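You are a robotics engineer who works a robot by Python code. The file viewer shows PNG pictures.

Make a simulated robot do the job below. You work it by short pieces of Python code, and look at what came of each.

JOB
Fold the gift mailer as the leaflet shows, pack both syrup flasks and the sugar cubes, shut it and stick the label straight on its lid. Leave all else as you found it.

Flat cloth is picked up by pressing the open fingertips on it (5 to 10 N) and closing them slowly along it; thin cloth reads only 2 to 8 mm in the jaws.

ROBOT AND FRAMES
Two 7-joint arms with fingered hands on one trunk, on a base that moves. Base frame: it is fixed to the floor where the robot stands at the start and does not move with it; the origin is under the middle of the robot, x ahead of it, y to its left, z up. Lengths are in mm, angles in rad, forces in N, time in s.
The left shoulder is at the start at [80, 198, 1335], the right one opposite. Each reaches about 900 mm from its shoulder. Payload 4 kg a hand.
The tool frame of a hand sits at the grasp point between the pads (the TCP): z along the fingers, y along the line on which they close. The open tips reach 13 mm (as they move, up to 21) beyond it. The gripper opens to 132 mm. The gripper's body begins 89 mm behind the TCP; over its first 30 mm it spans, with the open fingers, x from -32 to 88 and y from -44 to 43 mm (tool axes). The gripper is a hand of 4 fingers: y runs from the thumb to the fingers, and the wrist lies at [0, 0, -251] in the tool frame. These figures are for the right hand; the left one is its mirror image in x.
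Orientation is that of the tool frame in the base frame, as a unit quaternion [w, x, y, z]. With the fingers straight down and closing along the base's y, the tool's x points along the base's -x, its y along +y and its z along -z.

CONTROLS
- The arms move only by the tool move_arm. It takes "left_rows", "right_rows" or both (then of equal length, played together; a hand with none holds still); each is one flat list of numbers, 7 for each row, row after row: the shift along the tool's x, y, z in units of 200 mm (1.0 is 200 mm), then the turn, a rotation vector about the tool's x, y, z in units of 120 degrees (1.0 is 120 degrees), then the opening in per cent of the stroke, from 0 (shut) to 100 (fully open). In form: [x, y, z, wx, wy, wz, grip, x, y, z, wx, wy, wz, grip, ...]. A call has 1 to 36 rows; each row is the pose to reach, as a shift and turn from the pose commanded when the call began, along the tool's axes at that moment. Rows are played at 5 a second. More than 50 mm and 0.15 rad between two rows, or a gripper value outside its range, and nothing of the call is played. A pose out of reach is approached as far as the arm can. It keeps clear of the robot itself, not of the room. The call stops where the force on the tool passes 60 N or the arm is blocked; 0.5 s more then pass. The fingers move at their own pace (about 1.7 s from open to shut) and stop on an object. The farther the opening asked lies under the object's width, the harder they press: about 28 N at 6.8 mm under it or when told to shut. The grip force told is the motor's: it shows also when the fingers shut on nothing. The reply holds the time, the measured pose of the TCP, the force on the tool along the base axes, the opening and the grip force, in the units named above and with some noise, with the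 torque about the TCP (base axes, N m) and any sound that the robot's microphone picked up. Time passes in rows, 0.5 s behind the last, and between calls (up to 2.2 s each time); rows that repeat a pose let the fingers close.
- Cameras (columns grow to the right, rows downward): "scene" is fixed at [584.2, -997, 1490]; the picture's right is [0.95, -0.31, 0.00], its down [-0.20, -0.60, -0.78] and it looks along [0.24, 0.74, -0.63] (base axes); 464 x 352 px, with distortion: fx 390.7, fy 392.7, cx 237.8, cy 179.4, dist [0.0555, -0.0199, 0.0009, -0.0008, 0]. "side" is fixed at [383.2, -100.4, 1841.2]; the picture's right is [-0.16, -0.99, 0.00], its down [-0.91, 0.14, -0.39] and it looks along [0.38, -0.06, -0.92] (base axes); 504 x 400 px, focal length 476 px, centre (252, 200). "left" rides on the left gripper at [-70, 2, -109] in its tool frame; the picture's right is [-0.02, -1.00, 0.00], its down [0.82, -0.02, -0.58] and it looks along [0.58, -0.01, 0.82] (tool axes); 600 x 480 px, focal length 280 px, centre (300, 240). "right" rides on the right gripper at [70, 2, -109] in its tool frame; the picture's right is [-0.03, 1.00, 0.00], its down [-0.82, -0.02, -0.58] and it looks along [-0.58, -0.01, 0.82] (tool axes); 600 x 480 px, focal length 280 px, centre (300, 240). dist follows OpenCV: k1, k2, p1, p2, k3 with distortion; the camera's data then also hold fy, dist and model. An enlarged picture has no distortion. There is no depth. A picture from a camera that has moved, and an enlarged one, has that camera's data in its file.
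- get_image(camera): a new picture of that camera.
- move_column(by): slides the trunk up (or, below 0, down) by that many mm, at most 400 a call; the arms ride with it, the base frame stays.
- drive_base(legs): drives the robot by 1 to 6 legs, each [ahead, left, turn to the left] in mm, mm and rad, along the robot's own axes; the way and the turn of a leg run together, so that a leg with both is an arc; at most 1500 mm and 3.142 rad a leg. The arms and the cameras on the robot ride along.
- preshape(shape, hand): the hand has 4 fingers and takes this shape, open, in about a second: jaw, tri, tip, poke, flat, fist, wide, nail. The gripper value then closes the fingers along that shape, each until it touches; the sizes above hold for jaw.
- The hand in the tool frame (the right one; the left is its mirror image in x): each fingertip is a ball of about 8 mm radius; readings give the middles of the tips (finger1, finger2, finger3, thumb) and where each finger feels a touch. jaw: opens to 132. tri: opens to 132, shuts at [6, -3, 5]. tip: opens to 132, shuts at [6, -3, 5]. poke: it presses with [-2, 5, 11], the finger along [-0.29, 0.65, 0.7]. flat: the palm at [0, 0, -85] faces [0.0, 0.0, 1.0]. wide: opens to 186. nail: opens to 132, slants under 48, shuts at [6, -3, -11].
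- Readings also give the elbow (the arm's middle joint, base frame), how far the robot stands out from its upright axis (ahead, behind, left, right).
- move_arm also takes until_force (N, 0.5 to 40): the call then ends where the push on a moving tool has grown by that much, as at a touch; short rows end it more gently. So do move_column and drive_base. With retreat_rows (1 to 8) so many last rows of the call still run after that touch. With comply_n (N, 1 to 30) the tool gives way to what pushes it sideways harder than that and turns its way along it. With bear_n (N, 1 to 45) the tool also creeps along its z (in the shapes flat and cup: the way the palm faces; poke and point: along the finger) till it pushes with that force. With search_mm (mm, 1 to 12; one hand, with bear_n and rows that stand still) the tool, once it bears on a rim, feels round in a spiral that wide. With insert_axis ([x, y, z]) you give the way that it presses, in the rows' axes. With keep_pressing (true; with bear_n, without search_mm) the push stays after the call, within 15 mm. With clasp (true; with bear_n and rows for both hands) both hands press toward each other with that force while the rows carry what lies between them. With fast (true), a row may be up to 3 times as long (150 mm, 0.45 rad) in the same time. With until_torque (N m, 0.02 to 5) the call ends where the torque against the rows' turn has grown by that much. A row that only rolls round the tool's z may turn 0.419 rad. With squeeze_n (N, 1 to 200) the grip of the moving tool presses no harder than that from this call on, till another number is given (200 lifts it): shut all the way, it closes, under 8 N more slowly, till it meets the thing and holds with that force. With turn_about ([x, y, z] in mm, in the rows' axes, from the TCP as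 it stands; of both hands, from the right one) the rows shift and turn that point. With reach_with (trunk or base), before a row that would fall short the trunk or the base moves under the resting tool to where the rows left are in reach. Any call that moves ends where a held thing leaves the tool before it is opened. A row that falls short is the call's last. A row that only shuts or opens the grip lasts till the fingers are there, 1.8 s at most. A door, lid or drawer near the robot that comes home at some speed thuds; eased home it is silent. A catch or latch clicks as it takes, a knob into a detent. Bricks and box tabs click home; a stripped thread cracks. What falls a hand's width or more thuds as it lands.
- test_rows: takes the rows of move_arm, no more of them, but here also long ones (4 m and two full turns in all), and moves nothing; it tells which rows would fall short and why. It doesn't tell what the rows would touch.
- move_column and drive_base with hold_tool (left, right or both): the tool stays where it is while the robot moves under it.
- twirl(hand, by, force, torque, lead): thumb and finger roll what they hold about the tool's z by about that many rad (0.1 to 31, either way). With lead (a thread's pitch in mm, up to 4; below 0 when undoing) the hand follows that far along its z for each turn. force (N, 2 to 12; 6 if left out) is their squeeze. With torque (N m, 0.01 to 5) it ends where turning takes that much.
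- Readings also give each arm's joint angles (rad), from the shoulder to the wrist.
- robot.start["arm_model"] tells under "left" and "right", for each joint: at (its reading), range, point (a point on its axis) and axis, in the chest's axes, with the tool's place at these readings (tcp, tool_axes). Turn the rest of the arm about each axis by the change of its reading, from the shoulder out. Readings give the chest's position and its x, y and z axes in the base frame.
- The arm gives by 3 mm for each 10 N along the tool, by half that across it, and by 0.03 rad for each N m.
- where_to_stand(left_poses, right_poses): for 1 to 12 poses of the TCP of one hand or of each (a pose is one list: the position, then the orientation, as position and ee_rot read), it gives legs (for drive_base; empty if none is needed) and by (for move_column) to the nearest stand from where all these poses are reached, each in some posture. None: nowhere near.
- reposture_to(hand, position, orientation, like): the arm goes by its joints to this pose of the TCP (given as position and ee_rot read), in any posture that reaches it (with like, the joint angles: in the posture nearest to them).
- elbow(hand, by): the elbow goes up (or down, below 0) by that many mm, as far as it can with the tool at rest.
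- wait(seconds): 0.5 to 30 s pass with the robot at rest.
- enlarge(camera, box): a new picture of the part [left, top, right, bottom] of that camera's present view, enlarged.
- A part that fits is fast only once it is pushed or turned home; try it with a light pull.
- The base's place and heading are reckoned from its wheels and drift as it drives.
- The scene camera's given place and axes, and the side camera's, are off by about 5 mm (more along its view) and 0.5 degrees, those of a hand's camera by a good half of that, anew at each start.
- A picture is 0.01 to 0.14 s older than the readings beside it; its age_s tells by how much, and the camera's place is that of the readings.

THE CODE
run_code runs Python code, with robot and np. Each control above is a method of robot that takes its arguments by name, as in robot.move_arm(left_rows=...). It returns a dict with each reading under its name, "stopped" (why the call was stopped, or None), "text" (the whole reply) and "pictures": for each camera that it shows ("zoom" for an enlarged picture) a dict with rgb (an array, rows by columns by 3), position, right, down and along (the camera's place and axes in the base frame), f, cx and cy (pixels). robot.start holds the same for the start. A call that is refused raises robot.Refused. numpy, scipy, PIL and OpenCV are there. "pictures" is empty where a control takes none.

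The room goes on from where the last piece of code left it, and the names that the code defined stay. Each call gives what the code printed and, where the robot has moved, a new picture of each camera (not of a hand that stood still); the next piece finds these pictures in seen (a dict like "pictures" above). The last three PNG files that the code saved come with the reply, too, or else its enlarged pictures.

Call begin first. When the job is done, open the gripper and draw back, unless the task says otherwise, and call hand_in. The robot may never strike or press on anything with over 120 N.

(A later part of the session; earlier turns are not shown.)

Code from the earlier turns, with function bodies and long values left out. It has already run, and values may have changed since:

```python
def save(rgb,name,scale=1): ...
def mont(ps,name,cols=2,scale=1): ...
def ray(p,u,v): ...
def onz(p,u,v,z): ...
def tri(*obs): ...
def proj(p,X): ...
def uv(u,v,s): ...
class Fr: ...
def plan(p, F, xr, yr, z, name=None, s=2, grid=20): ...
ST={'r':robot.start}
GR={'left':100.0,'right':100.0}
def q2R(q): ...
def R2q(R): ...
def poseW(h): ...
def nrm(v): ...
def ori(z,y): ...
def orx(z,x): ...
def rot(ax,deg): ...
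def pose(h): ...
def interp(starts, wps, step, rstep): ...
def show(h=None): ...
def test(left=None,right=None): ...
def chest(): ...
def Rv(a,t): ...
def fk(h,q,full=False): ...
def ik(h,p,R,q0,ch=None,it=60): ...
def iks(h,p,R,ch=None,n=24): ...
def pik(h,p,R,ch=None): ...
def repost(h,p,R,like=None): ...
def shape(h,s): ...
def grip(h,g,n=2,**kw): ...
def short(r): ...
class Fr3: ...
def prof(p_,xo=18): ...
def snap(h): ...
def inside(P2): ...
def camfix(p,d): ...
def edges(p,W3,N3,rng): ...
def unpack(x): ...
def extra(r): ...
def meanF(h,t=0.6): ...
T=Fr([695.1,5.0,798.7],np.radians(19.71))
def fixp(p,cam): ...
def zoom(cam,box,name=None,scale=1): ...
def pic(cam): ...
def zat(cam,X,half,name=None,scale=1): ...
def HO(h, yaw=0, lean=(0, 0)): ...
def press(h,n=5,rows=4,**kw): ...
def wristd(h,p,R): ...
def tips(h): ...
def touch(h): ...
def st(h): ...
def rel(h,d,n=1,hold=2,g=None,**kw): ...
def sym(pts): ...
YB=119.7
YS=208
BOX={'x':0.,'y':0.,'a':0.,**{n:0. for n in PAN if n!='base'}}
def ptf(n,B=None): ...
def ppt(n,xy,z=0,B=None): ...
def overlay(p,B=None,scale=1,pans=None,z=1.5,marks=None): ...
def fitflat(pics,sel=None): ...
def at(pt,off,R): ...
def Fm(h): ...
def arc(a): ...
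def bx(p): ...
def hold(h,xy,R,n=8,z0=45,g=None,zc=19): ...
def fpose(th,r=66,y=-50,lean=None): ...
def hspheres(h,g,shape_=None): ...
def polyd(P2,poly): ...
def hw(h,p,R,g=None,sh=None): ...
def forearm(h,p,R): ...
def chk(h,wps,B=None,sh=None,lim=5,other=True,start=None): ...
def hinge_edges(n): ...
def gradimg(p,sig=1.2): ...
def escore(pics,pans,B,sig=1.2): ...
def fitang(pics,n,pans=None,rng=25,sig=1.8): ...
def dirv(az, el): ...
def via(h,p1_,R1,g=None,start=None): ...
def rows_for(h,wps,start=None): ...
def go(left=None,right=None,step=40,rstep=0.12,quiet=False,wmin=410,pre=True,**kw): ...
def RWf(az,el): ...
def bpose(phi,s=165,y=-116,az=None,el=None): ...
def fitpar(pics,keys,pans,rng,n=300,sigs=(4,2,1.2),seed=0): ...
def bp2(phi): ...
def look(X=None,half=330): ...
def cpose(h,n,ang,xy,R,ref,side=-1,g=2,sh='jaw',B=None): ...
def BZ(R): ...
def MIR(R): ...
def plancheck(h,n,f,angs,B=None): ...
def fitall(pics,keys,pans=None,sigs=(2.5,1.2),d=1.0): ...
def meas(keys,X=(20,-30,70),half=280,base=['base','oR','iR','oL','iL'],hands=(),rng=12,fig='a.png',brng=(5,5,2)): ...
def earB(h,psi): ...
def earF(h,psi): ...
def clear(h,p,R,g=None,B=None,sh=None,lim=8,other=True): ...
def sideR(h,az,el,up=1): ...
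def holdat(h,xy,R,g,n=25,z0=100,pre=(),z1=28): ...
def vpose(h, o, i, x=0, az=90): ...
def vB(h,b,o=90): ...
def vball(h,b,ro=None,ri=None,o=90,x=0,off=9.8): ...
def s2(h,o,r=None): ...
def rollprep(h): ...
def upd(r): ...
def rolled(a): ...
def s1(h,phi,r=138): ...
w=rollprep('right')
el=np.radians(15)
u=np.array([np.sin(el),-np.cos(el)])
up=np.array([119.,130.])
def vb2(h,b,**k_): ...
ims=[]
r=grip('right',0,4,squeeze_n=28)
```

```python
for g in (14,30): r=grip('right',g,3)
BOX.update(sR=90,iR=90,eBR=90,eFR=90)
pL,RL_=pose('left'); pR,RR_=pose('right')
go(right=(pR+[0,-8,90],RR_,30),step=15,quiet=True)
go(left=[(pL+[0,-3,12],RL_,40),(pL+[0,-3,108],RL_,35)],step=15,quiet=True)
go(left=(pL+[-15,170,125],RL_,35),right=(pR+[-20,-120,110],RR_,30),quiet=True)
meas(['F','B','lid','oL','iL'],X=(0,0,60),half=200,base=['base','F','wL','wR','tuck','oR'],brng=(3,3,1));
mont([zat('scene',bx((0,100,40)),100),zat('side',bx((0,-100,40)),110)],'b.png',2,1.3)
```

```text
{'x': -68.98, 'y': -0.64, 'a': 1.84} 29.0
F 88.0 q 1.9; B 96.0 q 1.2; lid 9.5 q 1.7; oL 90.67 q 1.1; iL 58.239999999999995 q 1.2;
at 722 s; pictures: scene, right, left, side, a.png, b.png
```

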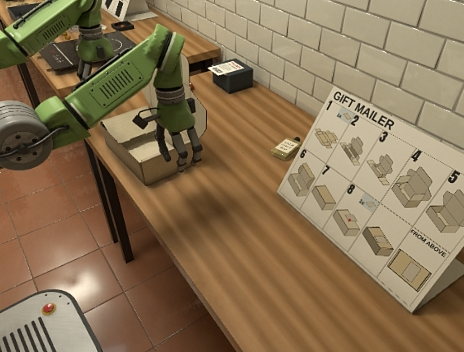

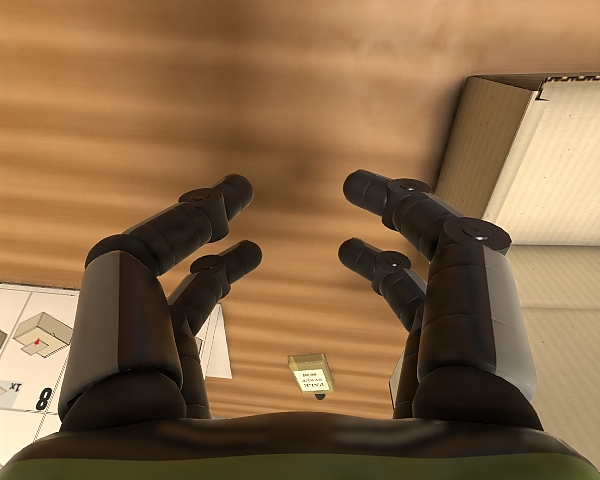

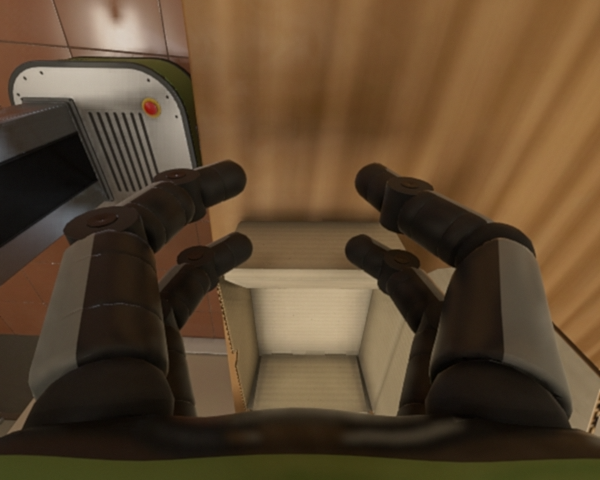

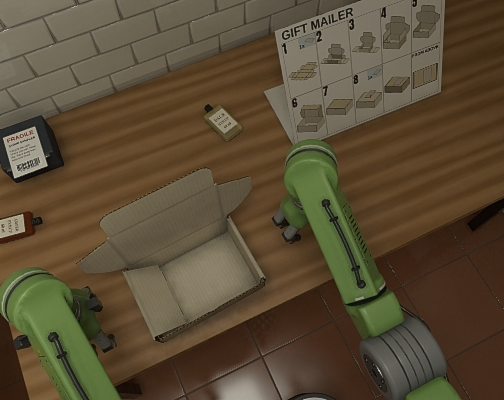

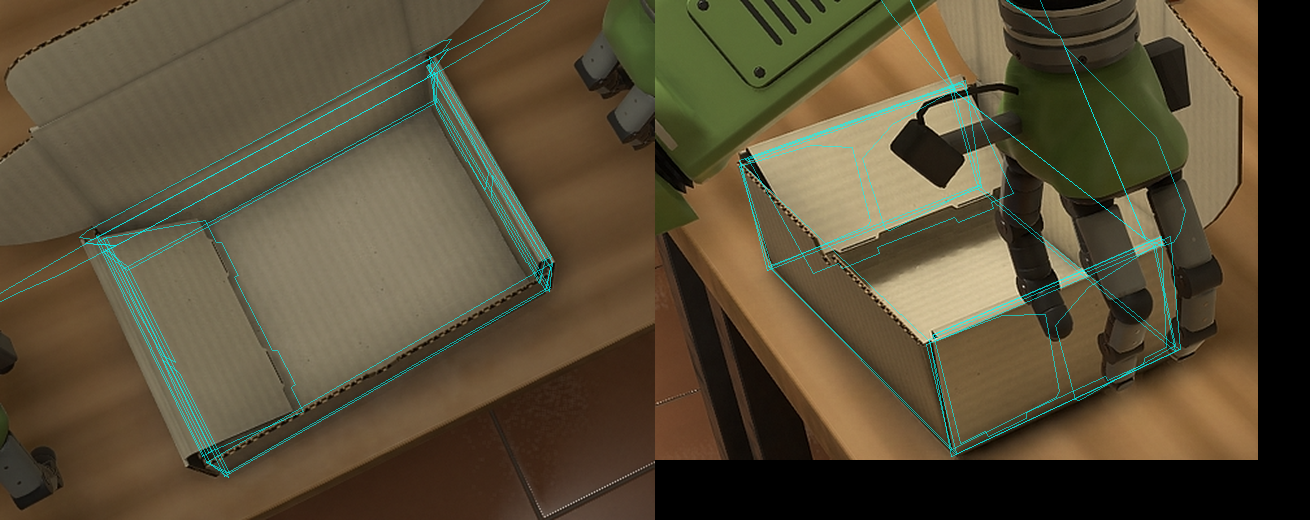

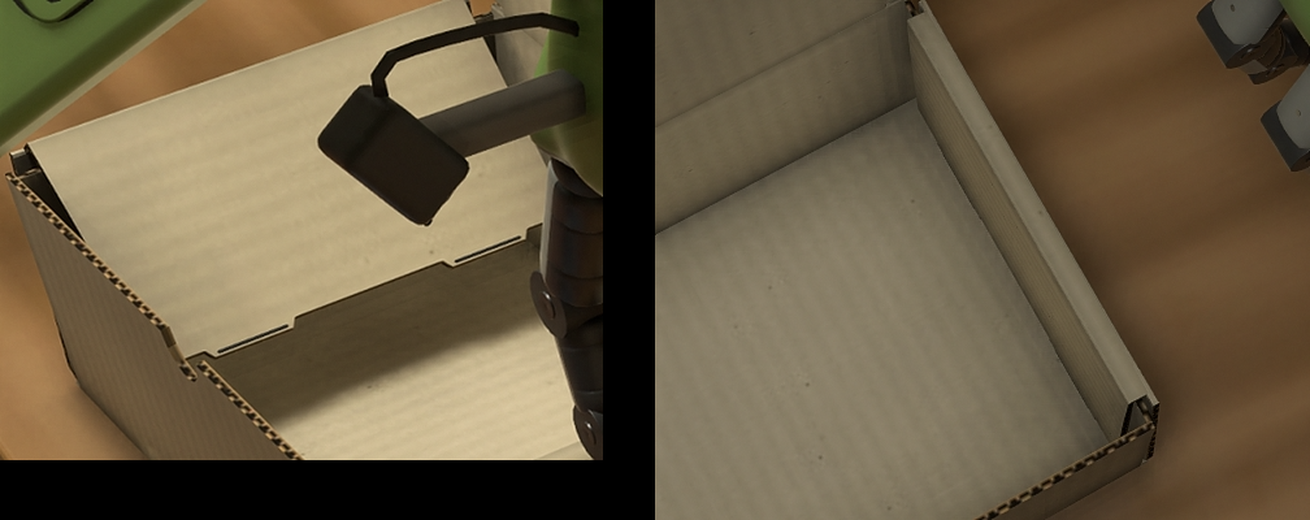

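```python
BOX.update(B=86,lid=0,oL=82,sL=65,iL=62)
p1,p2=zat('side',bx((0,0,80)),260),zat('scene',bx((0,0,80)),240)
fitpar([p1,p2],['oL','iL'],['oL','sL','iL'],[8,15],n=200); fitpar([p1,p2],['lid'],['wL','wR','tuck'],[8],n=40)
RH4=HO('right',90+BOX['a'])
holdat('right',(0,-32),RH4,45,n=20,z0=125,z1=45,pre=via('right',bx((-10,-120,135)),RH4,40))
w0=vball('left',105,ro=36,ri=52,o=78,off=14)
pre=(w0[0]-w0[1][:,2]*75,w0[1],w0[2])
w=via('left',pre[0],pre[1],pre[2])+[w0]
chk('left',w); print(w0[0],w0[2])
```

```text
{'oL': 86.11, 'iL': 64.71} 10.1
{'lid': -0.73} 15.8
  STOPPED: stopped in row 6 (right hand): the force on the tool changed by as much as was asked; the commanded pose now lies on the row's line, as far along as the tool got
R [-65.5 -32.8  19.8] F [-1.7 -2.4 17.8] w 58.5 touch [[18.2, 38.1, 14.0], [-18.1, 38.0, 13.5], [-18.1, -36.6, 14.5], None]
[-72.6 113.4  69.3] 54.74060679100909
at 733 s; pictures: scene, right, side, 947_zoom.png, 948_zoom.png
```

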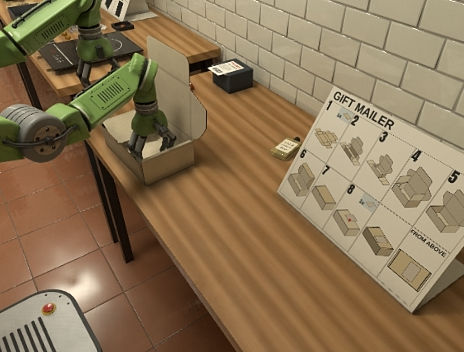

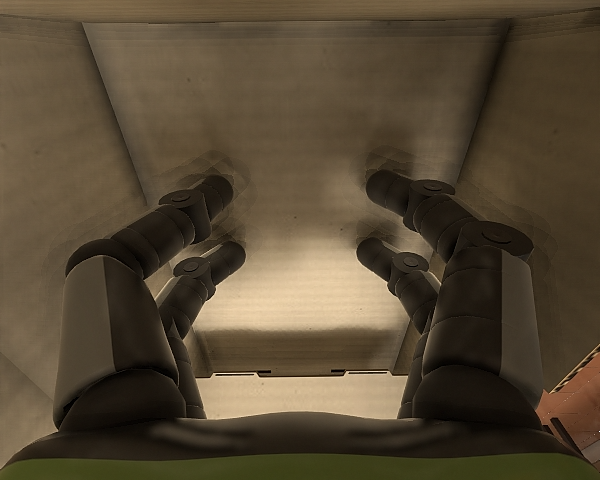

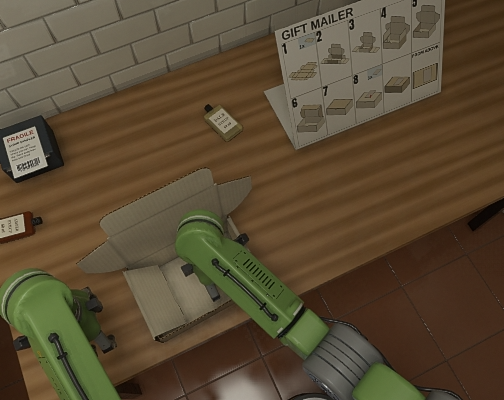

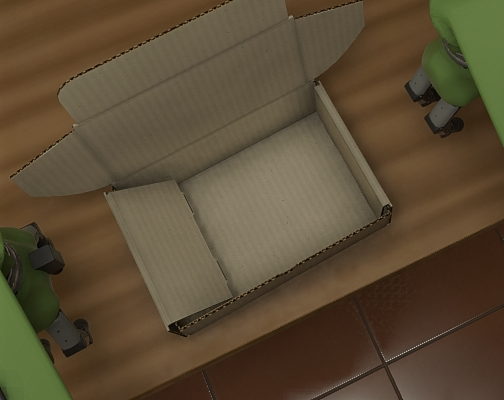

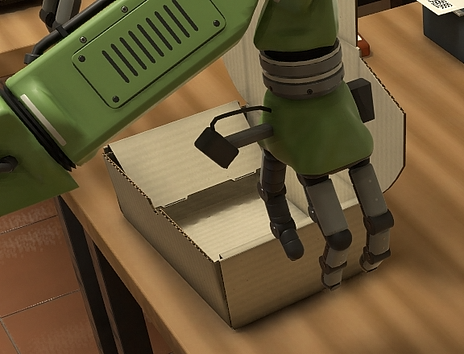

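```python
go(left=w[:-1],quiet=True); go(left=w[-1],step=12,quiet=True); st('left')
go(left=[vb2('left',115,o=84),vb2('left',124,o=88),vb2('left',132),vb2('left',140)],step=4,rstep=0.05,quiet=True,squeeze_n=20); print(meanF('left'),ST['r']['left_width'],ST['r']['left_grip_force'],touch('left'))
ims=[]
for seg in ((146,152),(157,161),(165,169),(173,176),(180,)):
    r=go(left=[vb2('left',b,x=0) for b in seg],step=3,rstep=0.04,quiet=True,squeeze_n=20); print(seg[-1],round(GR['left']),meanF('left'),ST['r']['left_width'],ST['r']['left_grip_force'],touch('left'))
    if seg[-1] in(161,169,180): ims.append(zoom('right',[190,330,410,420])['rgb'][120:360])
r=grip('left',0,4,squeeze_n=28); print(r['left_width'],r['left_grip_force'],Fm('left'))
ims.append(zoom('right',[190,330,410,420])['rgb'][120:360])
mont(ims,'a.png',2)
```

```text
L [-71.5 113.7  70.5] F [-0.3  0.6  0.1] w 71.0 touch None
[-0.2  3.6  0.5] 36.3 1.0 [None, None, [18.4, -20.1, 7.2], [-19.1, -19.4, 7.2]]
152 28 [-0.5  2.4  0. ] 31.0 0.8 [None, [17.7, 11.8, 5.6], [17.8, -16.6, 6.3], [-18.7, -18.7, 6.2]]
161 22 [ 0.3 -0.7  0.3] 29.7 0.0 [[-18.2, 16.4, 7.5], None, None, None]
169 16 [-0.   1.5  0.2] 24.8 13.7 [[-18.2, 9.2, 5.0], [19.0, 9.8, 4.8], [17.4, -8.7, 3.3], None]
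176 11 [-4.3 -0.2  2.7] 20.5 19.8 [[-18.2, 2.9, 1.2], [17.9, 3.9, 0.4], [17.8, -5.2, 0.6], [-19.2, -6.3, 2.3]]
180 7 [-4.3 -3.   3.9] 20.4 19.6 [[-17.5, 3.2, 1.3], [18.1, 2.8, 1.2], [17.3, -5.2, 0.6], [-18.9, -5.0, 1.0]]
20.7 28.1 [-4.6 -2.5  3.7]
at 753 s; pictures: scene, left, side, a.png
```

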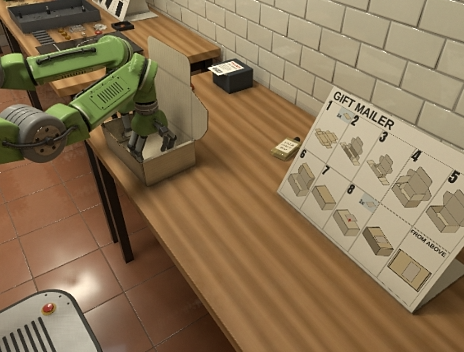

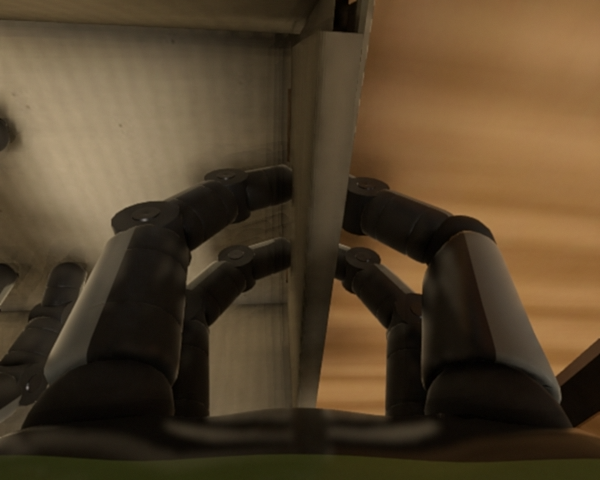

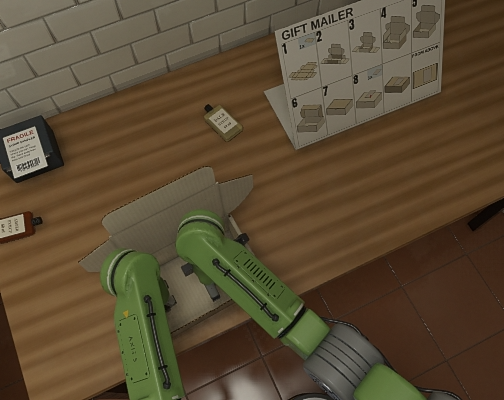

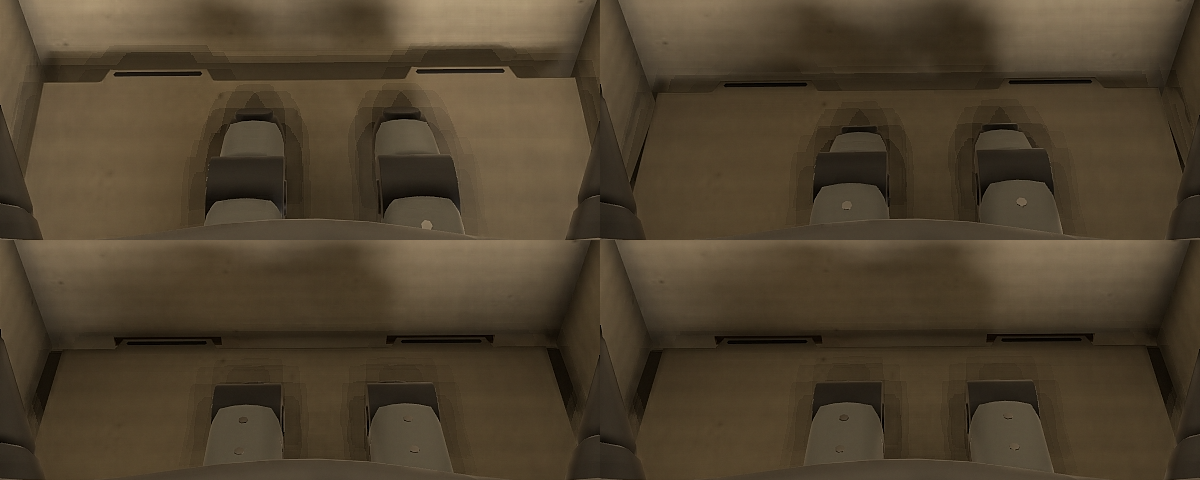

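```python
ims=[]
for i in range(3):
    r=rel('left',(0.5,0.3,-2.5),n=3,hold=2,squeeze_n=28)
    ims.append(zoom('right',[190,330,410,420])['rgb'][120:360])
    if 'heard' in r: break
mont(ims,'a.png',2); save(zoom('left',[270,0,390,96])['rgb'],'b.png')
```

```text
L [-72.2 113.6  30.4] F [-5.1 -4.2  6. ] w 20.9 touch [[-18.3, 4.0, 0.5], [18.7, 4.4, 0.6], [18.8, -6.0, 0.8], [-18.9, -5.3, 0.4]]
L [-72.2 113.6  30.2] F [-6.3 -4.3  9.8] w 21.2 touch [[-18.2, 4.6, 0.7], [17.9, 4.3, 0.4], [18.2, -5.3, 0.7], [-19.1, -4.8, 0.8]]
L [-72.  113.2  30.4] F [-9.9 -4.4 13.8] w 21.4 touch [[-17.9, 5.0, -0.1], [18.2, 3.9, 0.8], [18.6, -4.6, 1.1], [-19.6, -6.3, 0.8]]
at 757 s; pictures: scene, side, a.png, b.png
```

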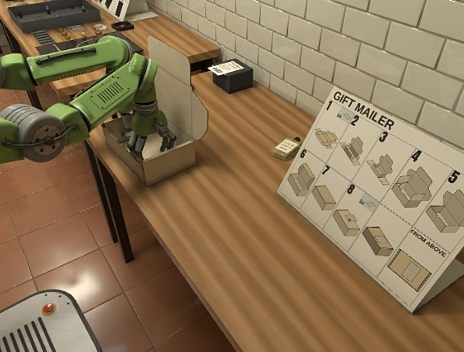

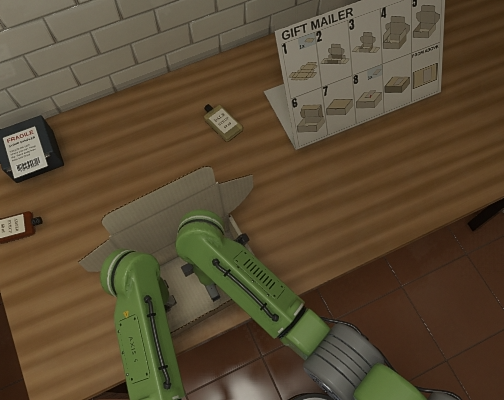

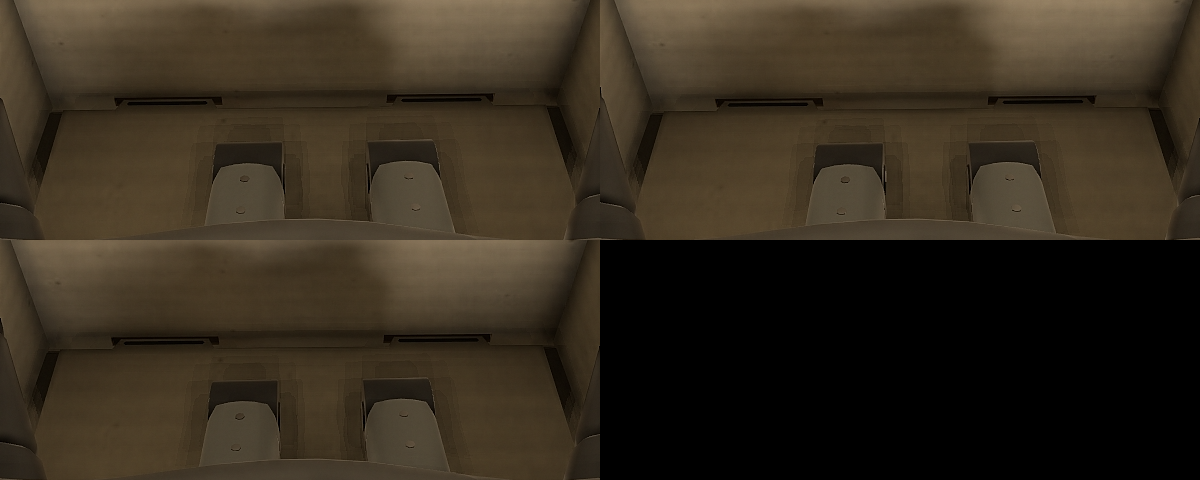

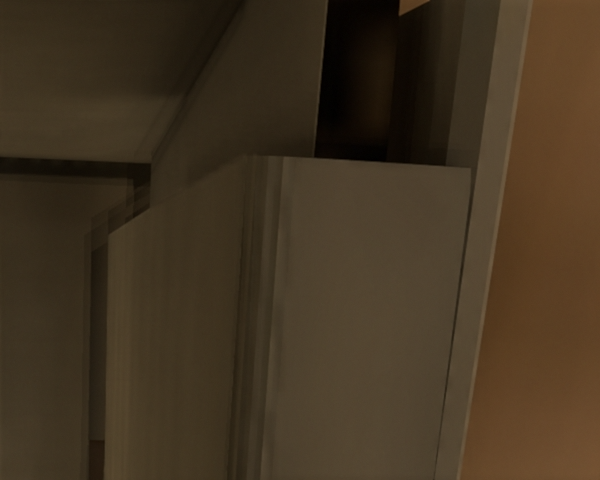

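```python
r=rel('left',(0,1.5,7),n=3,hold=2,squeeze_n=28)
for g in (14,22,32): r=grip('left',g,3)
ims=[zoom('right',[190,330,410,420])['rgb'][120:360]]
p,R=pose('left'); RV=HO('left',BOX['a'])
go(left=(p+[0,4,88],R,32),step=15,quiet=True)
BOX.update(oL=89,sL=60,iL=121)
P_=bx((0,115,0))
go(left=(P_+[0,0,118],RV,3),quiet=True); grip('left',2,3)
ims.append(zoom('right',[190,330,410,420])['rgb'][120:360])
mont(ims,'a.png',2)
mont([overlay(pic('left'),pans=['sL']),overlay(zat('scene',bx((-50,115,80)),50),pans=['sL','iL'])],'b.png',2)
```

```text
L [-72.3 113.4  30.9] F [-4.  -8.3  1.9] w 21.3 touch [[-17.9, 3.7, 1.3], [17.3, 3.5, 1.0], [17.5, -5.5, 1.3], [-18.9, -4.9, 1.2]]
at 768 s; pictures: scene, left, side, a.png, b.png
```

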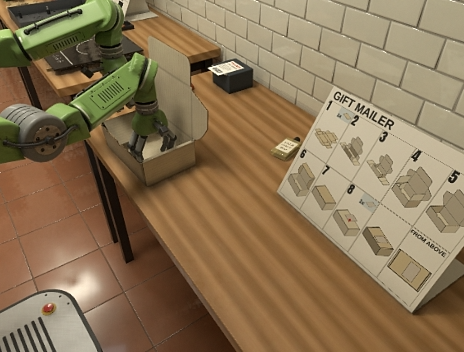

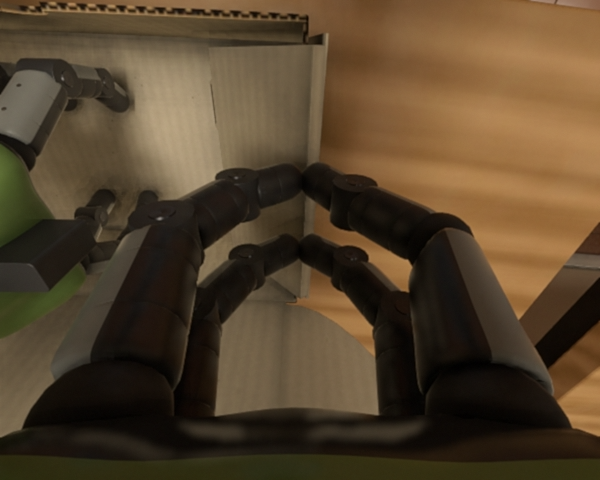

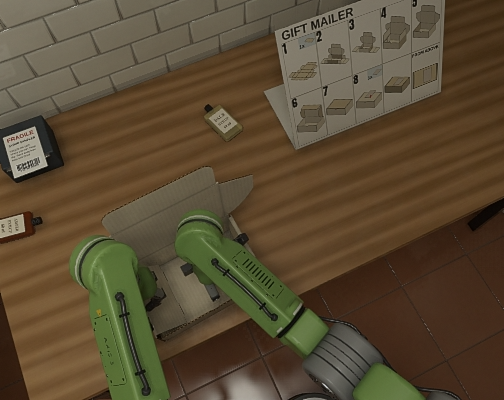

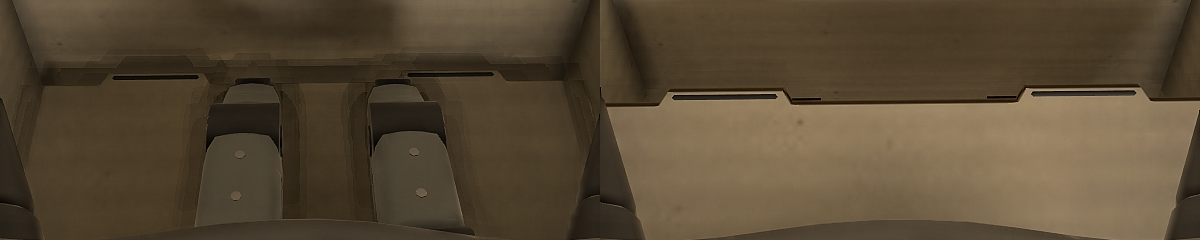

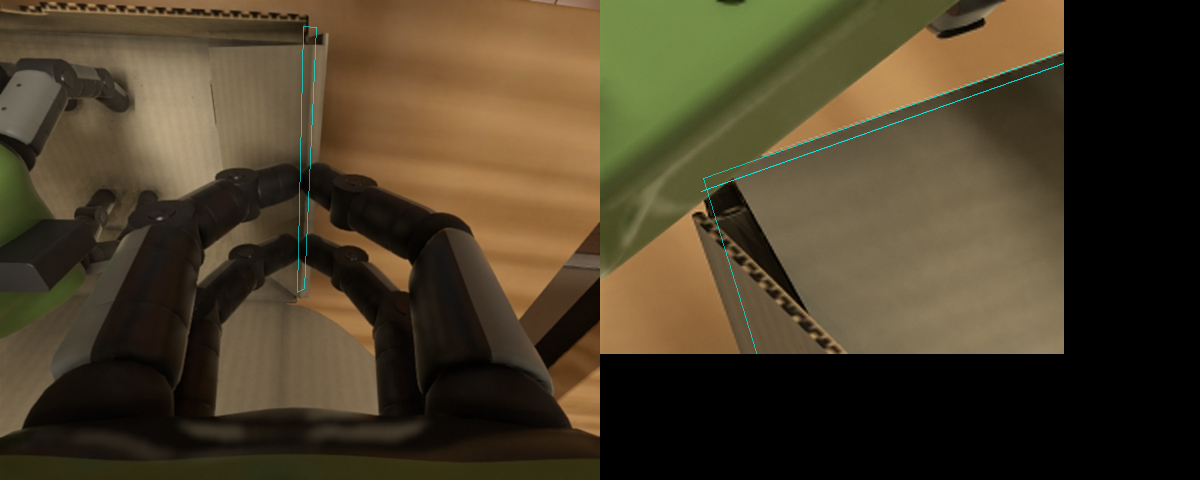

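```python
BOX.update(oL=85,sL=50,iL=85)
P_=[pic('left'),pic('right'),zat('scene',bx((0,100,60)),120)]
fitpar(P_,['oL','iL'],['oL','sL','iL'],[6,15],n=150,sigs=(3,1.5))
ridge=ppt('sL',(0,YS),-1.5); print('ridge',ridge)
p,R=pose('left')
go(left=(np.r_[ridge[:2],ridge[2]+22],RV),quiet=True)
go(left=(np.r_[ridge[:2],ridge[2]+2],RV),step=1.2,until_force=3); st('left')
press('left',12,rows=6); st('left')
mont([overlay(pic('left'),pans=['sL','iL']),zat('scene',bx((0,115,80)),70)],'a.png',2)
```

```text
{'oL': 91.48, 'iL': 80.27} 9.7
ridge [-72.6 113.   88.7]
  STOPPED: stopped in row 11 (left hand): the force on the tool changed by as much as was asked; the commanded pose now lies on the row's line, as far along as the tool got
L [-72.8 113.7 100. ] z [0.0, -0.0, -1.0] y [0.03, -1.0, 0.0] F [0.1 0.1 1.2] w 2.3 gf 0.0 q [-0.18, -0.03, 1.42, 0.38, 0.79, -2.22, -0.59]
L [-72.8 113.7 100. ] F [0.1 0.1 1.2] w 2.3 touch [None, None, [14.9, -8.2, 14.1], None]
L [-71.9 113.2  96. ] z [0.01, -0.0, -1.0] y [0.03, -1.0, 0.0] F [-2.8  1.4 11.1] w 2.0 gf 0.0 q [-0.18, -0.03, 1.4, 0.39, 0.78, -2.19, -0.6]
L [-71.9 113.2  96. ] F [-2.2  0.8  7.9] w 2.0 touch [[-18.0, 4.2, 10.0], [19.5, 4.8, 10.8], [16.0, -4.7, 12.7], [-17.7, -5.3, 10.9]]
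at 773 s; pictures: scene, left, side, a.png
```

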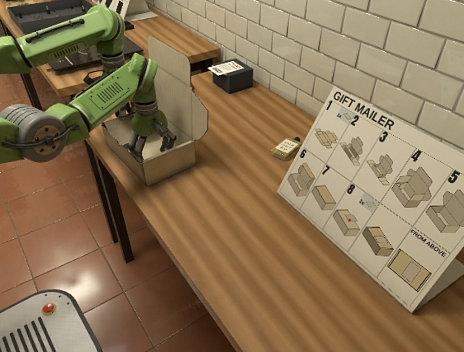

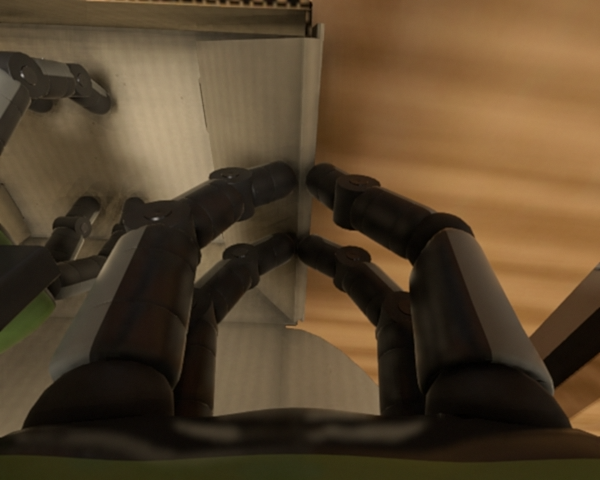

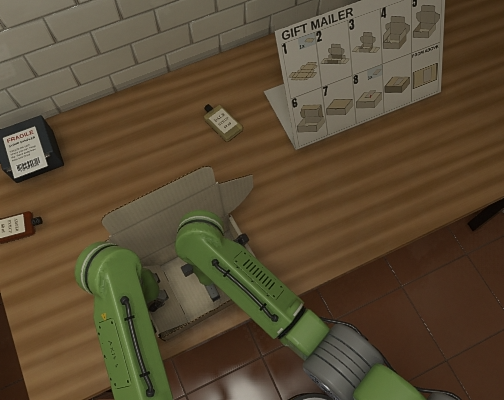

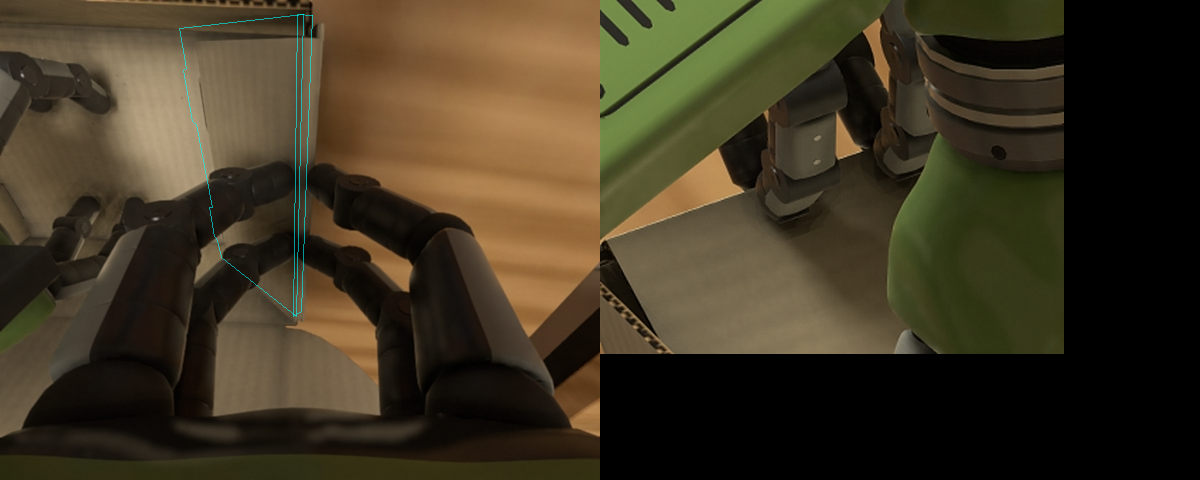

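```python
BOX.update(oL=90,sL=65,iL=80,x=-67)
RB=sideR('right',90,48)
def inpush(b,r=60): return cpose('right','iL',b-75,(0,YS+r),RB,(0,6,5),B=dict(BOX,sL=75))
p,R=pose('right')
w=[(p+[0,0,12],R,42),(p+[0,-5,60],R,2),(p+[0,-5,65],HO('right',BOX['a']),2),(bx((0,10,70)),RB,2),(inpush(130)[0]+[0,-8,8],RB,2)]
chk('right',w)
for b in (135,150,165,180): x_=inpush(b); print(b,x_[0],clear('right',*x_,B=dict(BOX,sL=75,iL=b-75)))
```

```text
seg 4 {'other': (10, 'prox+', 'prox+', 1.0)} wd 549
135 [-68.8  55.8  49.6] {'iL': (0, 'dist+'), 'other': (6, 'prox+', 'mid+')}
150 [-69.2  66.3  38.2] {'iL': (0, 'dist+'), 'other': (1, 'prox+', 'mid+')}
165 [-69.5  77.8  30.2] {'base': (5, 'mid-'), 'iL': (0, 'mid+'), 'other': (-1, 'prox+', 'mid+')}
180 [-69.8  87.7  25. ] {'base': (0, 'mid-'), 'eFL': (4, 'mid+'), 'eBL': (4, 'mid+'), 'oL': (6, 'mid+'), 'iL': (0, 'mid+'), 'table': (3, 'mid-'), 'other': (-3, 'prox+', 'mid+')}
at 773 s; pictures: none, as the robot has not moved
```

```python
for el in (40,46,52):
    RB=BZ(HO('right',90,(0,-(90-el))))
    def inpush(b,r=48): return cpose('right','iL',b-75,(0,YS+r),RB,(-18,0,5),B=dict(BOX,sL=75))
    for b in (135,150,165,182): x_=inpush(b); print(el,b,x_[0],clear('right',*x_,B=dict(BOX,sL=75,iL=b-75)))
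```

```text
40 135 [-68.8  55.7  48.8] {'iL': (0, 'dist+'), 'other': (25, 'mid+', 'mid+')}
40 150 [-69.1  65.1  38.1] {'iL': (0, 'dist+'), 'other': (28, 'mid+', 'mid+')}
40 165 [-69.5  75.7  30.9] {'base': (2, 'dist-'), 'iL': (0, 'dist+'), 'table': (6, 'dist-'), 'other': (29, 'mid+', 'mid+')}
40 182 [-69.9  89.5  26.4] {'base': (-2, 'dist-'), 'eFL': (2, 'dist+'), 'eBL': (2, 'dist-'), 'oL': (4, 'dist-'), 'iL': (0, 'dist-'), 'table': (1, 'dist-'), 'other': (22, 'back', 'prox+')}
46 135 [-68.8  55.7  49.4] {'iL': (0, 'dist+'), 'other': (24, 'mid+', 'mid+')}
46 150 [-69.1  64.1  39.7] {'iL': (0, 'dist+'), 'other': (26, 'mid+', 'mid+')}
46 165 [-69.4  74.7  32.6] {'base': (5, 'dist-'), 'iL': (0, 'dist+'), 'other': (25, 'prox+', 'mid+')}
46 182 [-69.9  88.5  28.1] {'base': (1, 'dist-'), 'eFL': (2, 'dist+'), 'eBL': (2, 'dist-'), 'oL': (4, 'dist-'), 'iL': (0, 'dist-'), 'table': (4, 'dist-'), 'other': (13, 'back', 'prox+')}
52 135 [-68.8  54.9  51.2] {'iL': (0, 'dist+'), 'other': (22, 'mid+', 'mid+')}
52 150 [-69.1  63.3  41.5] {'iL': (0, 'dist+'), 'other': (23, 'mid+', 'mid+')}
52 165 [-69.4  73.9  34.3] {'base': (8, 'dist-'), 'iL': (0, 'dist+'), 'other': (17, 'back', 'prox+')}
52 182 [-69.8  87.6  29.9] {'base': (3, 'dist-'), 'eFL': (2, 'dist+'), 'eBL': (2, 'dist-'), 'oL': (4, 'dist+'), 'iL': (0, 'dist+'), 'table': (7, 'dist-'), 'other': (4, 'back', 'prox+')}
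at 773 s; pictures: none, as the robot has not moved
```

```python
RB=BZ(HO('right',90,(0,-(90-46))))
def inpush(b,r=43): return cpose('right','iL',b-75,(0,YS+r),RB,(-18,0,5),B=dict(BOX,sL=75))
p,R=pose('right')
w=[(p+[0,0,12],R,42),(p+[0,5,45],R,2),(bx((0,30,75)),RB,2),(inpush(130)[0]+[0,-5,5],RB,2)]
chk('right',w); go(right=w,step=15,quiet=True)
go(right=[inpush(b) for b in (140,150,160,170)],step=4,quiet=True); print(meanF('right'),touch('right')); st('left')
ims=[pic('right'),pic('left')]
go(right=[inpush(b) for b in (176,182,188)],step=1.2,until_force=5); print(meanF('right'),touch('right')); st('left')
mont(ims+[pic('right'),pic('left')],'a.png',2)
```

```text
seg 3 {'other': (18, 'mid+', 'mid+', 1.0)} wd 558
[ 0.6 -1.1  0.4] [None, None, [-22.9, -7.3, 13.7], None]
L [-70.3 114.1  98. ] F [ 0.2 -0.4 11.1] w 2.3 touch [None, None, [18.6, -9.5, 15.0], [-20.1, -8.1, 13.0]]
  STOPPED: stopped in row 8 (right hand): the force on the tool changed by as much as was asked; the commanded pose now lies on the row's line, as far along as the tool got
R [-71.   84.6  32. ] z [-0.02, 0.69, -0.72] y [-1.0, -0.03, -0.0] F [-0.7 -5.6  0. ] w 2.6 gf 0.0 q [-0.23, 0.16, 0.7, 0.74, 1.29, -1.74, -2.44]
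[-0.1 -5.2 -0.8] [None, None, [-23.4, -7.6, 15.0], None]
L [-70.2 114.1  97.6] F [-1.1  1.  12.3] w 1.6 touch [None, None, [17.0, -7.5, 13.4], [-19.1, -6.0, 12.1]]
at 783 s; pictures: scene, right, side, a.png
```

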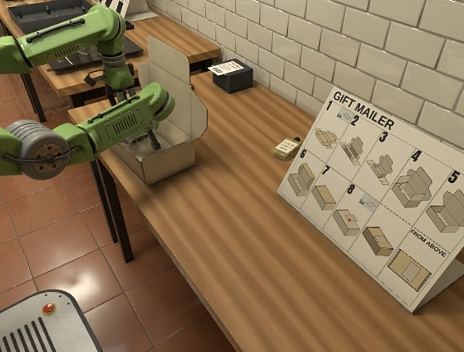

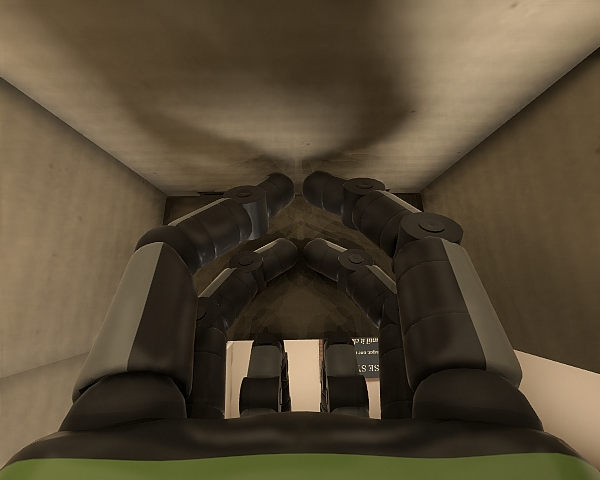

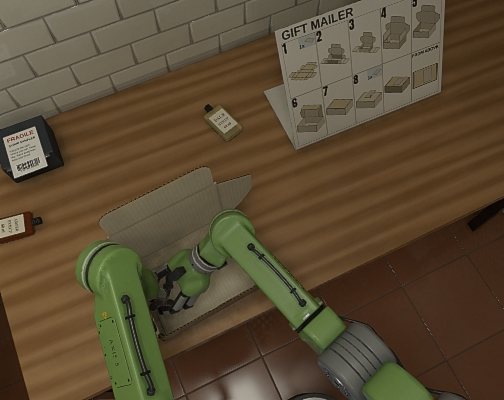

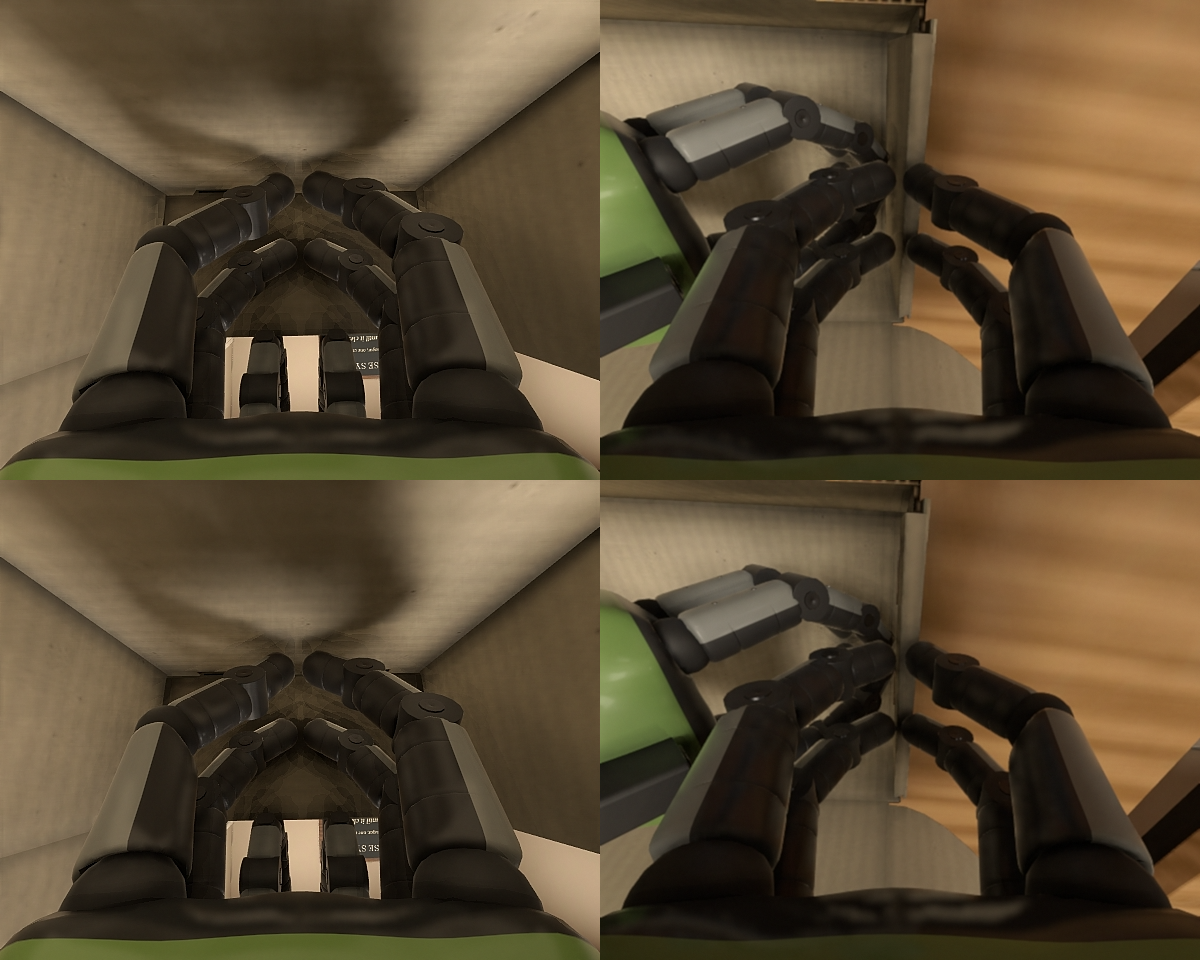

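```python
r=rel('left',(0,-6,0),n=5,hold=2,bear_n=6,keep_pressing=True); st('right')
ims=[zoom('right',[180,160,420,220])['rgb'][150:330]]
for n in (15,24,32):
    r=upd(robot.move_arm(left_rows=[0,0,0,0,0,0,GR['left']]*8,bear_n=n,keep_pressing=True)); extra(r); st('left'); st('right')
    ims.append(zoom('right',[180,160,420,220])['rgb'][150:330])
    if 'heard' in r: break
mont(ims,'a.png',2); save(zoom('left',[230,0,390,128])['rgb'],'b.png')
```

```text
L [-71.4 108.   98.6] F [1.7 2.9 6.7] w 2.5 touch [None, None, [17.0, -10.7, 15.4], [-21.5, -8.9, 12.1]]
R [-71.   85.   32.2] F [-0.2 -4.3 -0.3] w 2.1 touch [None, None, [-22.7, -7.7, 14.5], None]
L [-70.2 110.2  98.6] F [-1.2  6.6 13.9] w 2.0 touch [None, None, [15.8, -7.6, 14.8], [-19.5, -8.4, 12.9]]
R [-71.4  84.7  32.5] F [ 0.5 -5.1 -1. ] w 2.0 touch [None, None, [-23.1, -7.9, 14.8], None]
L [-70.2 110.4  98.3] F [-4.4  7.5 23.4] w 2.6 touch [None, None, [16.2, -7.8, 14.8], [-21.1, -9.4, 13.2]]
R [-69.5  84.9  32.9] F [ 0.9 -5.  -1.9] w 2.0 touch [None, None, [-23.0, -8.3, 15.0], None]
L [-70.1 110.4  98.8] F [-5.1  7.6 31.2] w 0.7 touch [None, None, [16.0, -7.2, 13.4], [-21.6, -10.0, 14.5]]
R [-70.4  85.8  34.4] F [ 1.5 -4.5 -1.2] w 2.7 touch [None, [-23.1, 6.5, 14.0], [-23.3, -5.6, 13.5], None]
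at 791 s; pictures: scene, side, a.png, b.png
```

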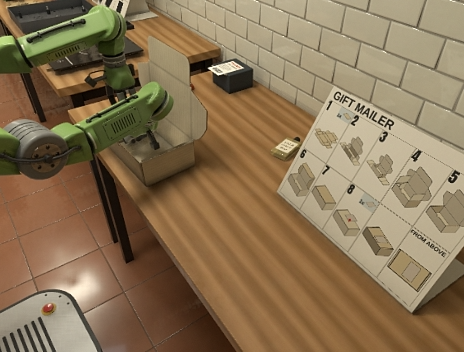

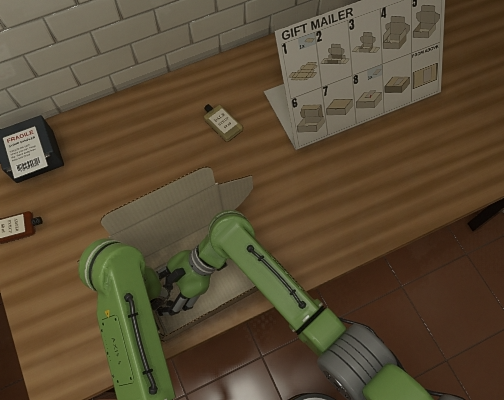

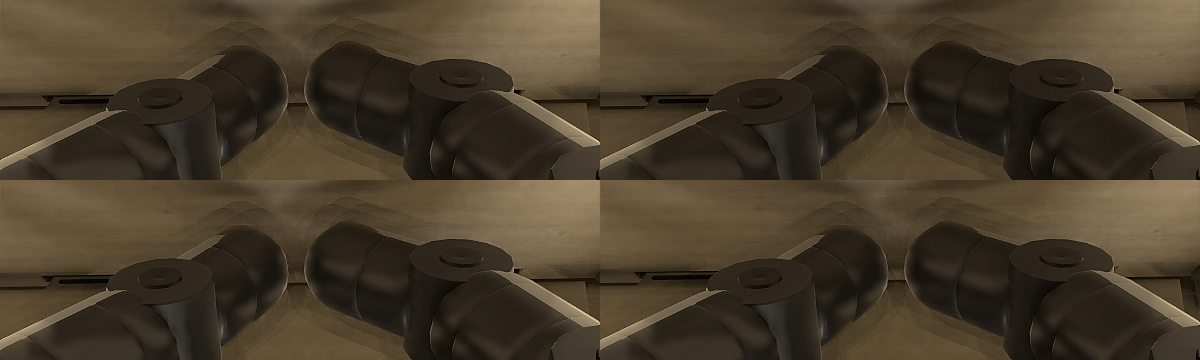

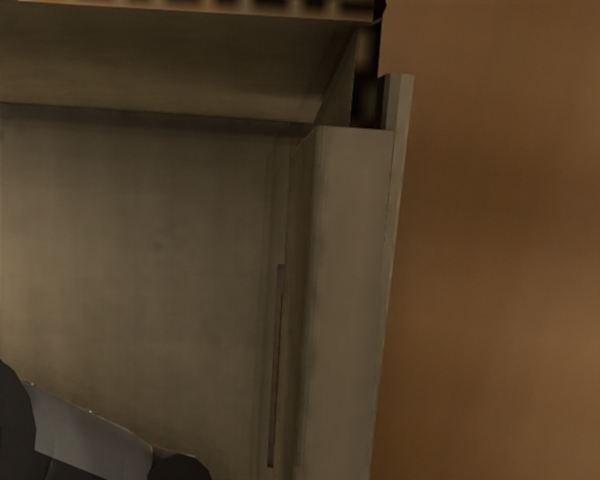

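```python
r=upd(robot.move_arm(left_rows=[0,0,0,0,0,0,GR['left']]*8,bear_n=12,keep_pressing=True)); st('left')
pa=zoom('right',[150,170,250,250]); pb=zoom('right',[215,300,315,380]); pc=zat('scene',bx((-70,115,78)),30); pd=zat('side',bx((70,115,80)),40)
mont([pa,pb,pc,pd],'a.png',2)
print(tips('left')); print(T.l(pa['position']))
```

```text
L [-69.2 111.9  97.9] F [-1.5  7.4 13.9] w 2.5 touch [None, None, [16.8, -6.7, 14.3], [-19.2, -6.6, 12.7]]
[[-86.6 100.7  91.7]
 [-50.5 103.   92.1]
 [-51.  120.9  93.3]
 [-87.3 121.2  92.8]]
[-65.3 -42.1  61.9]
at 793 s; pictures: scene, side, a.png
```

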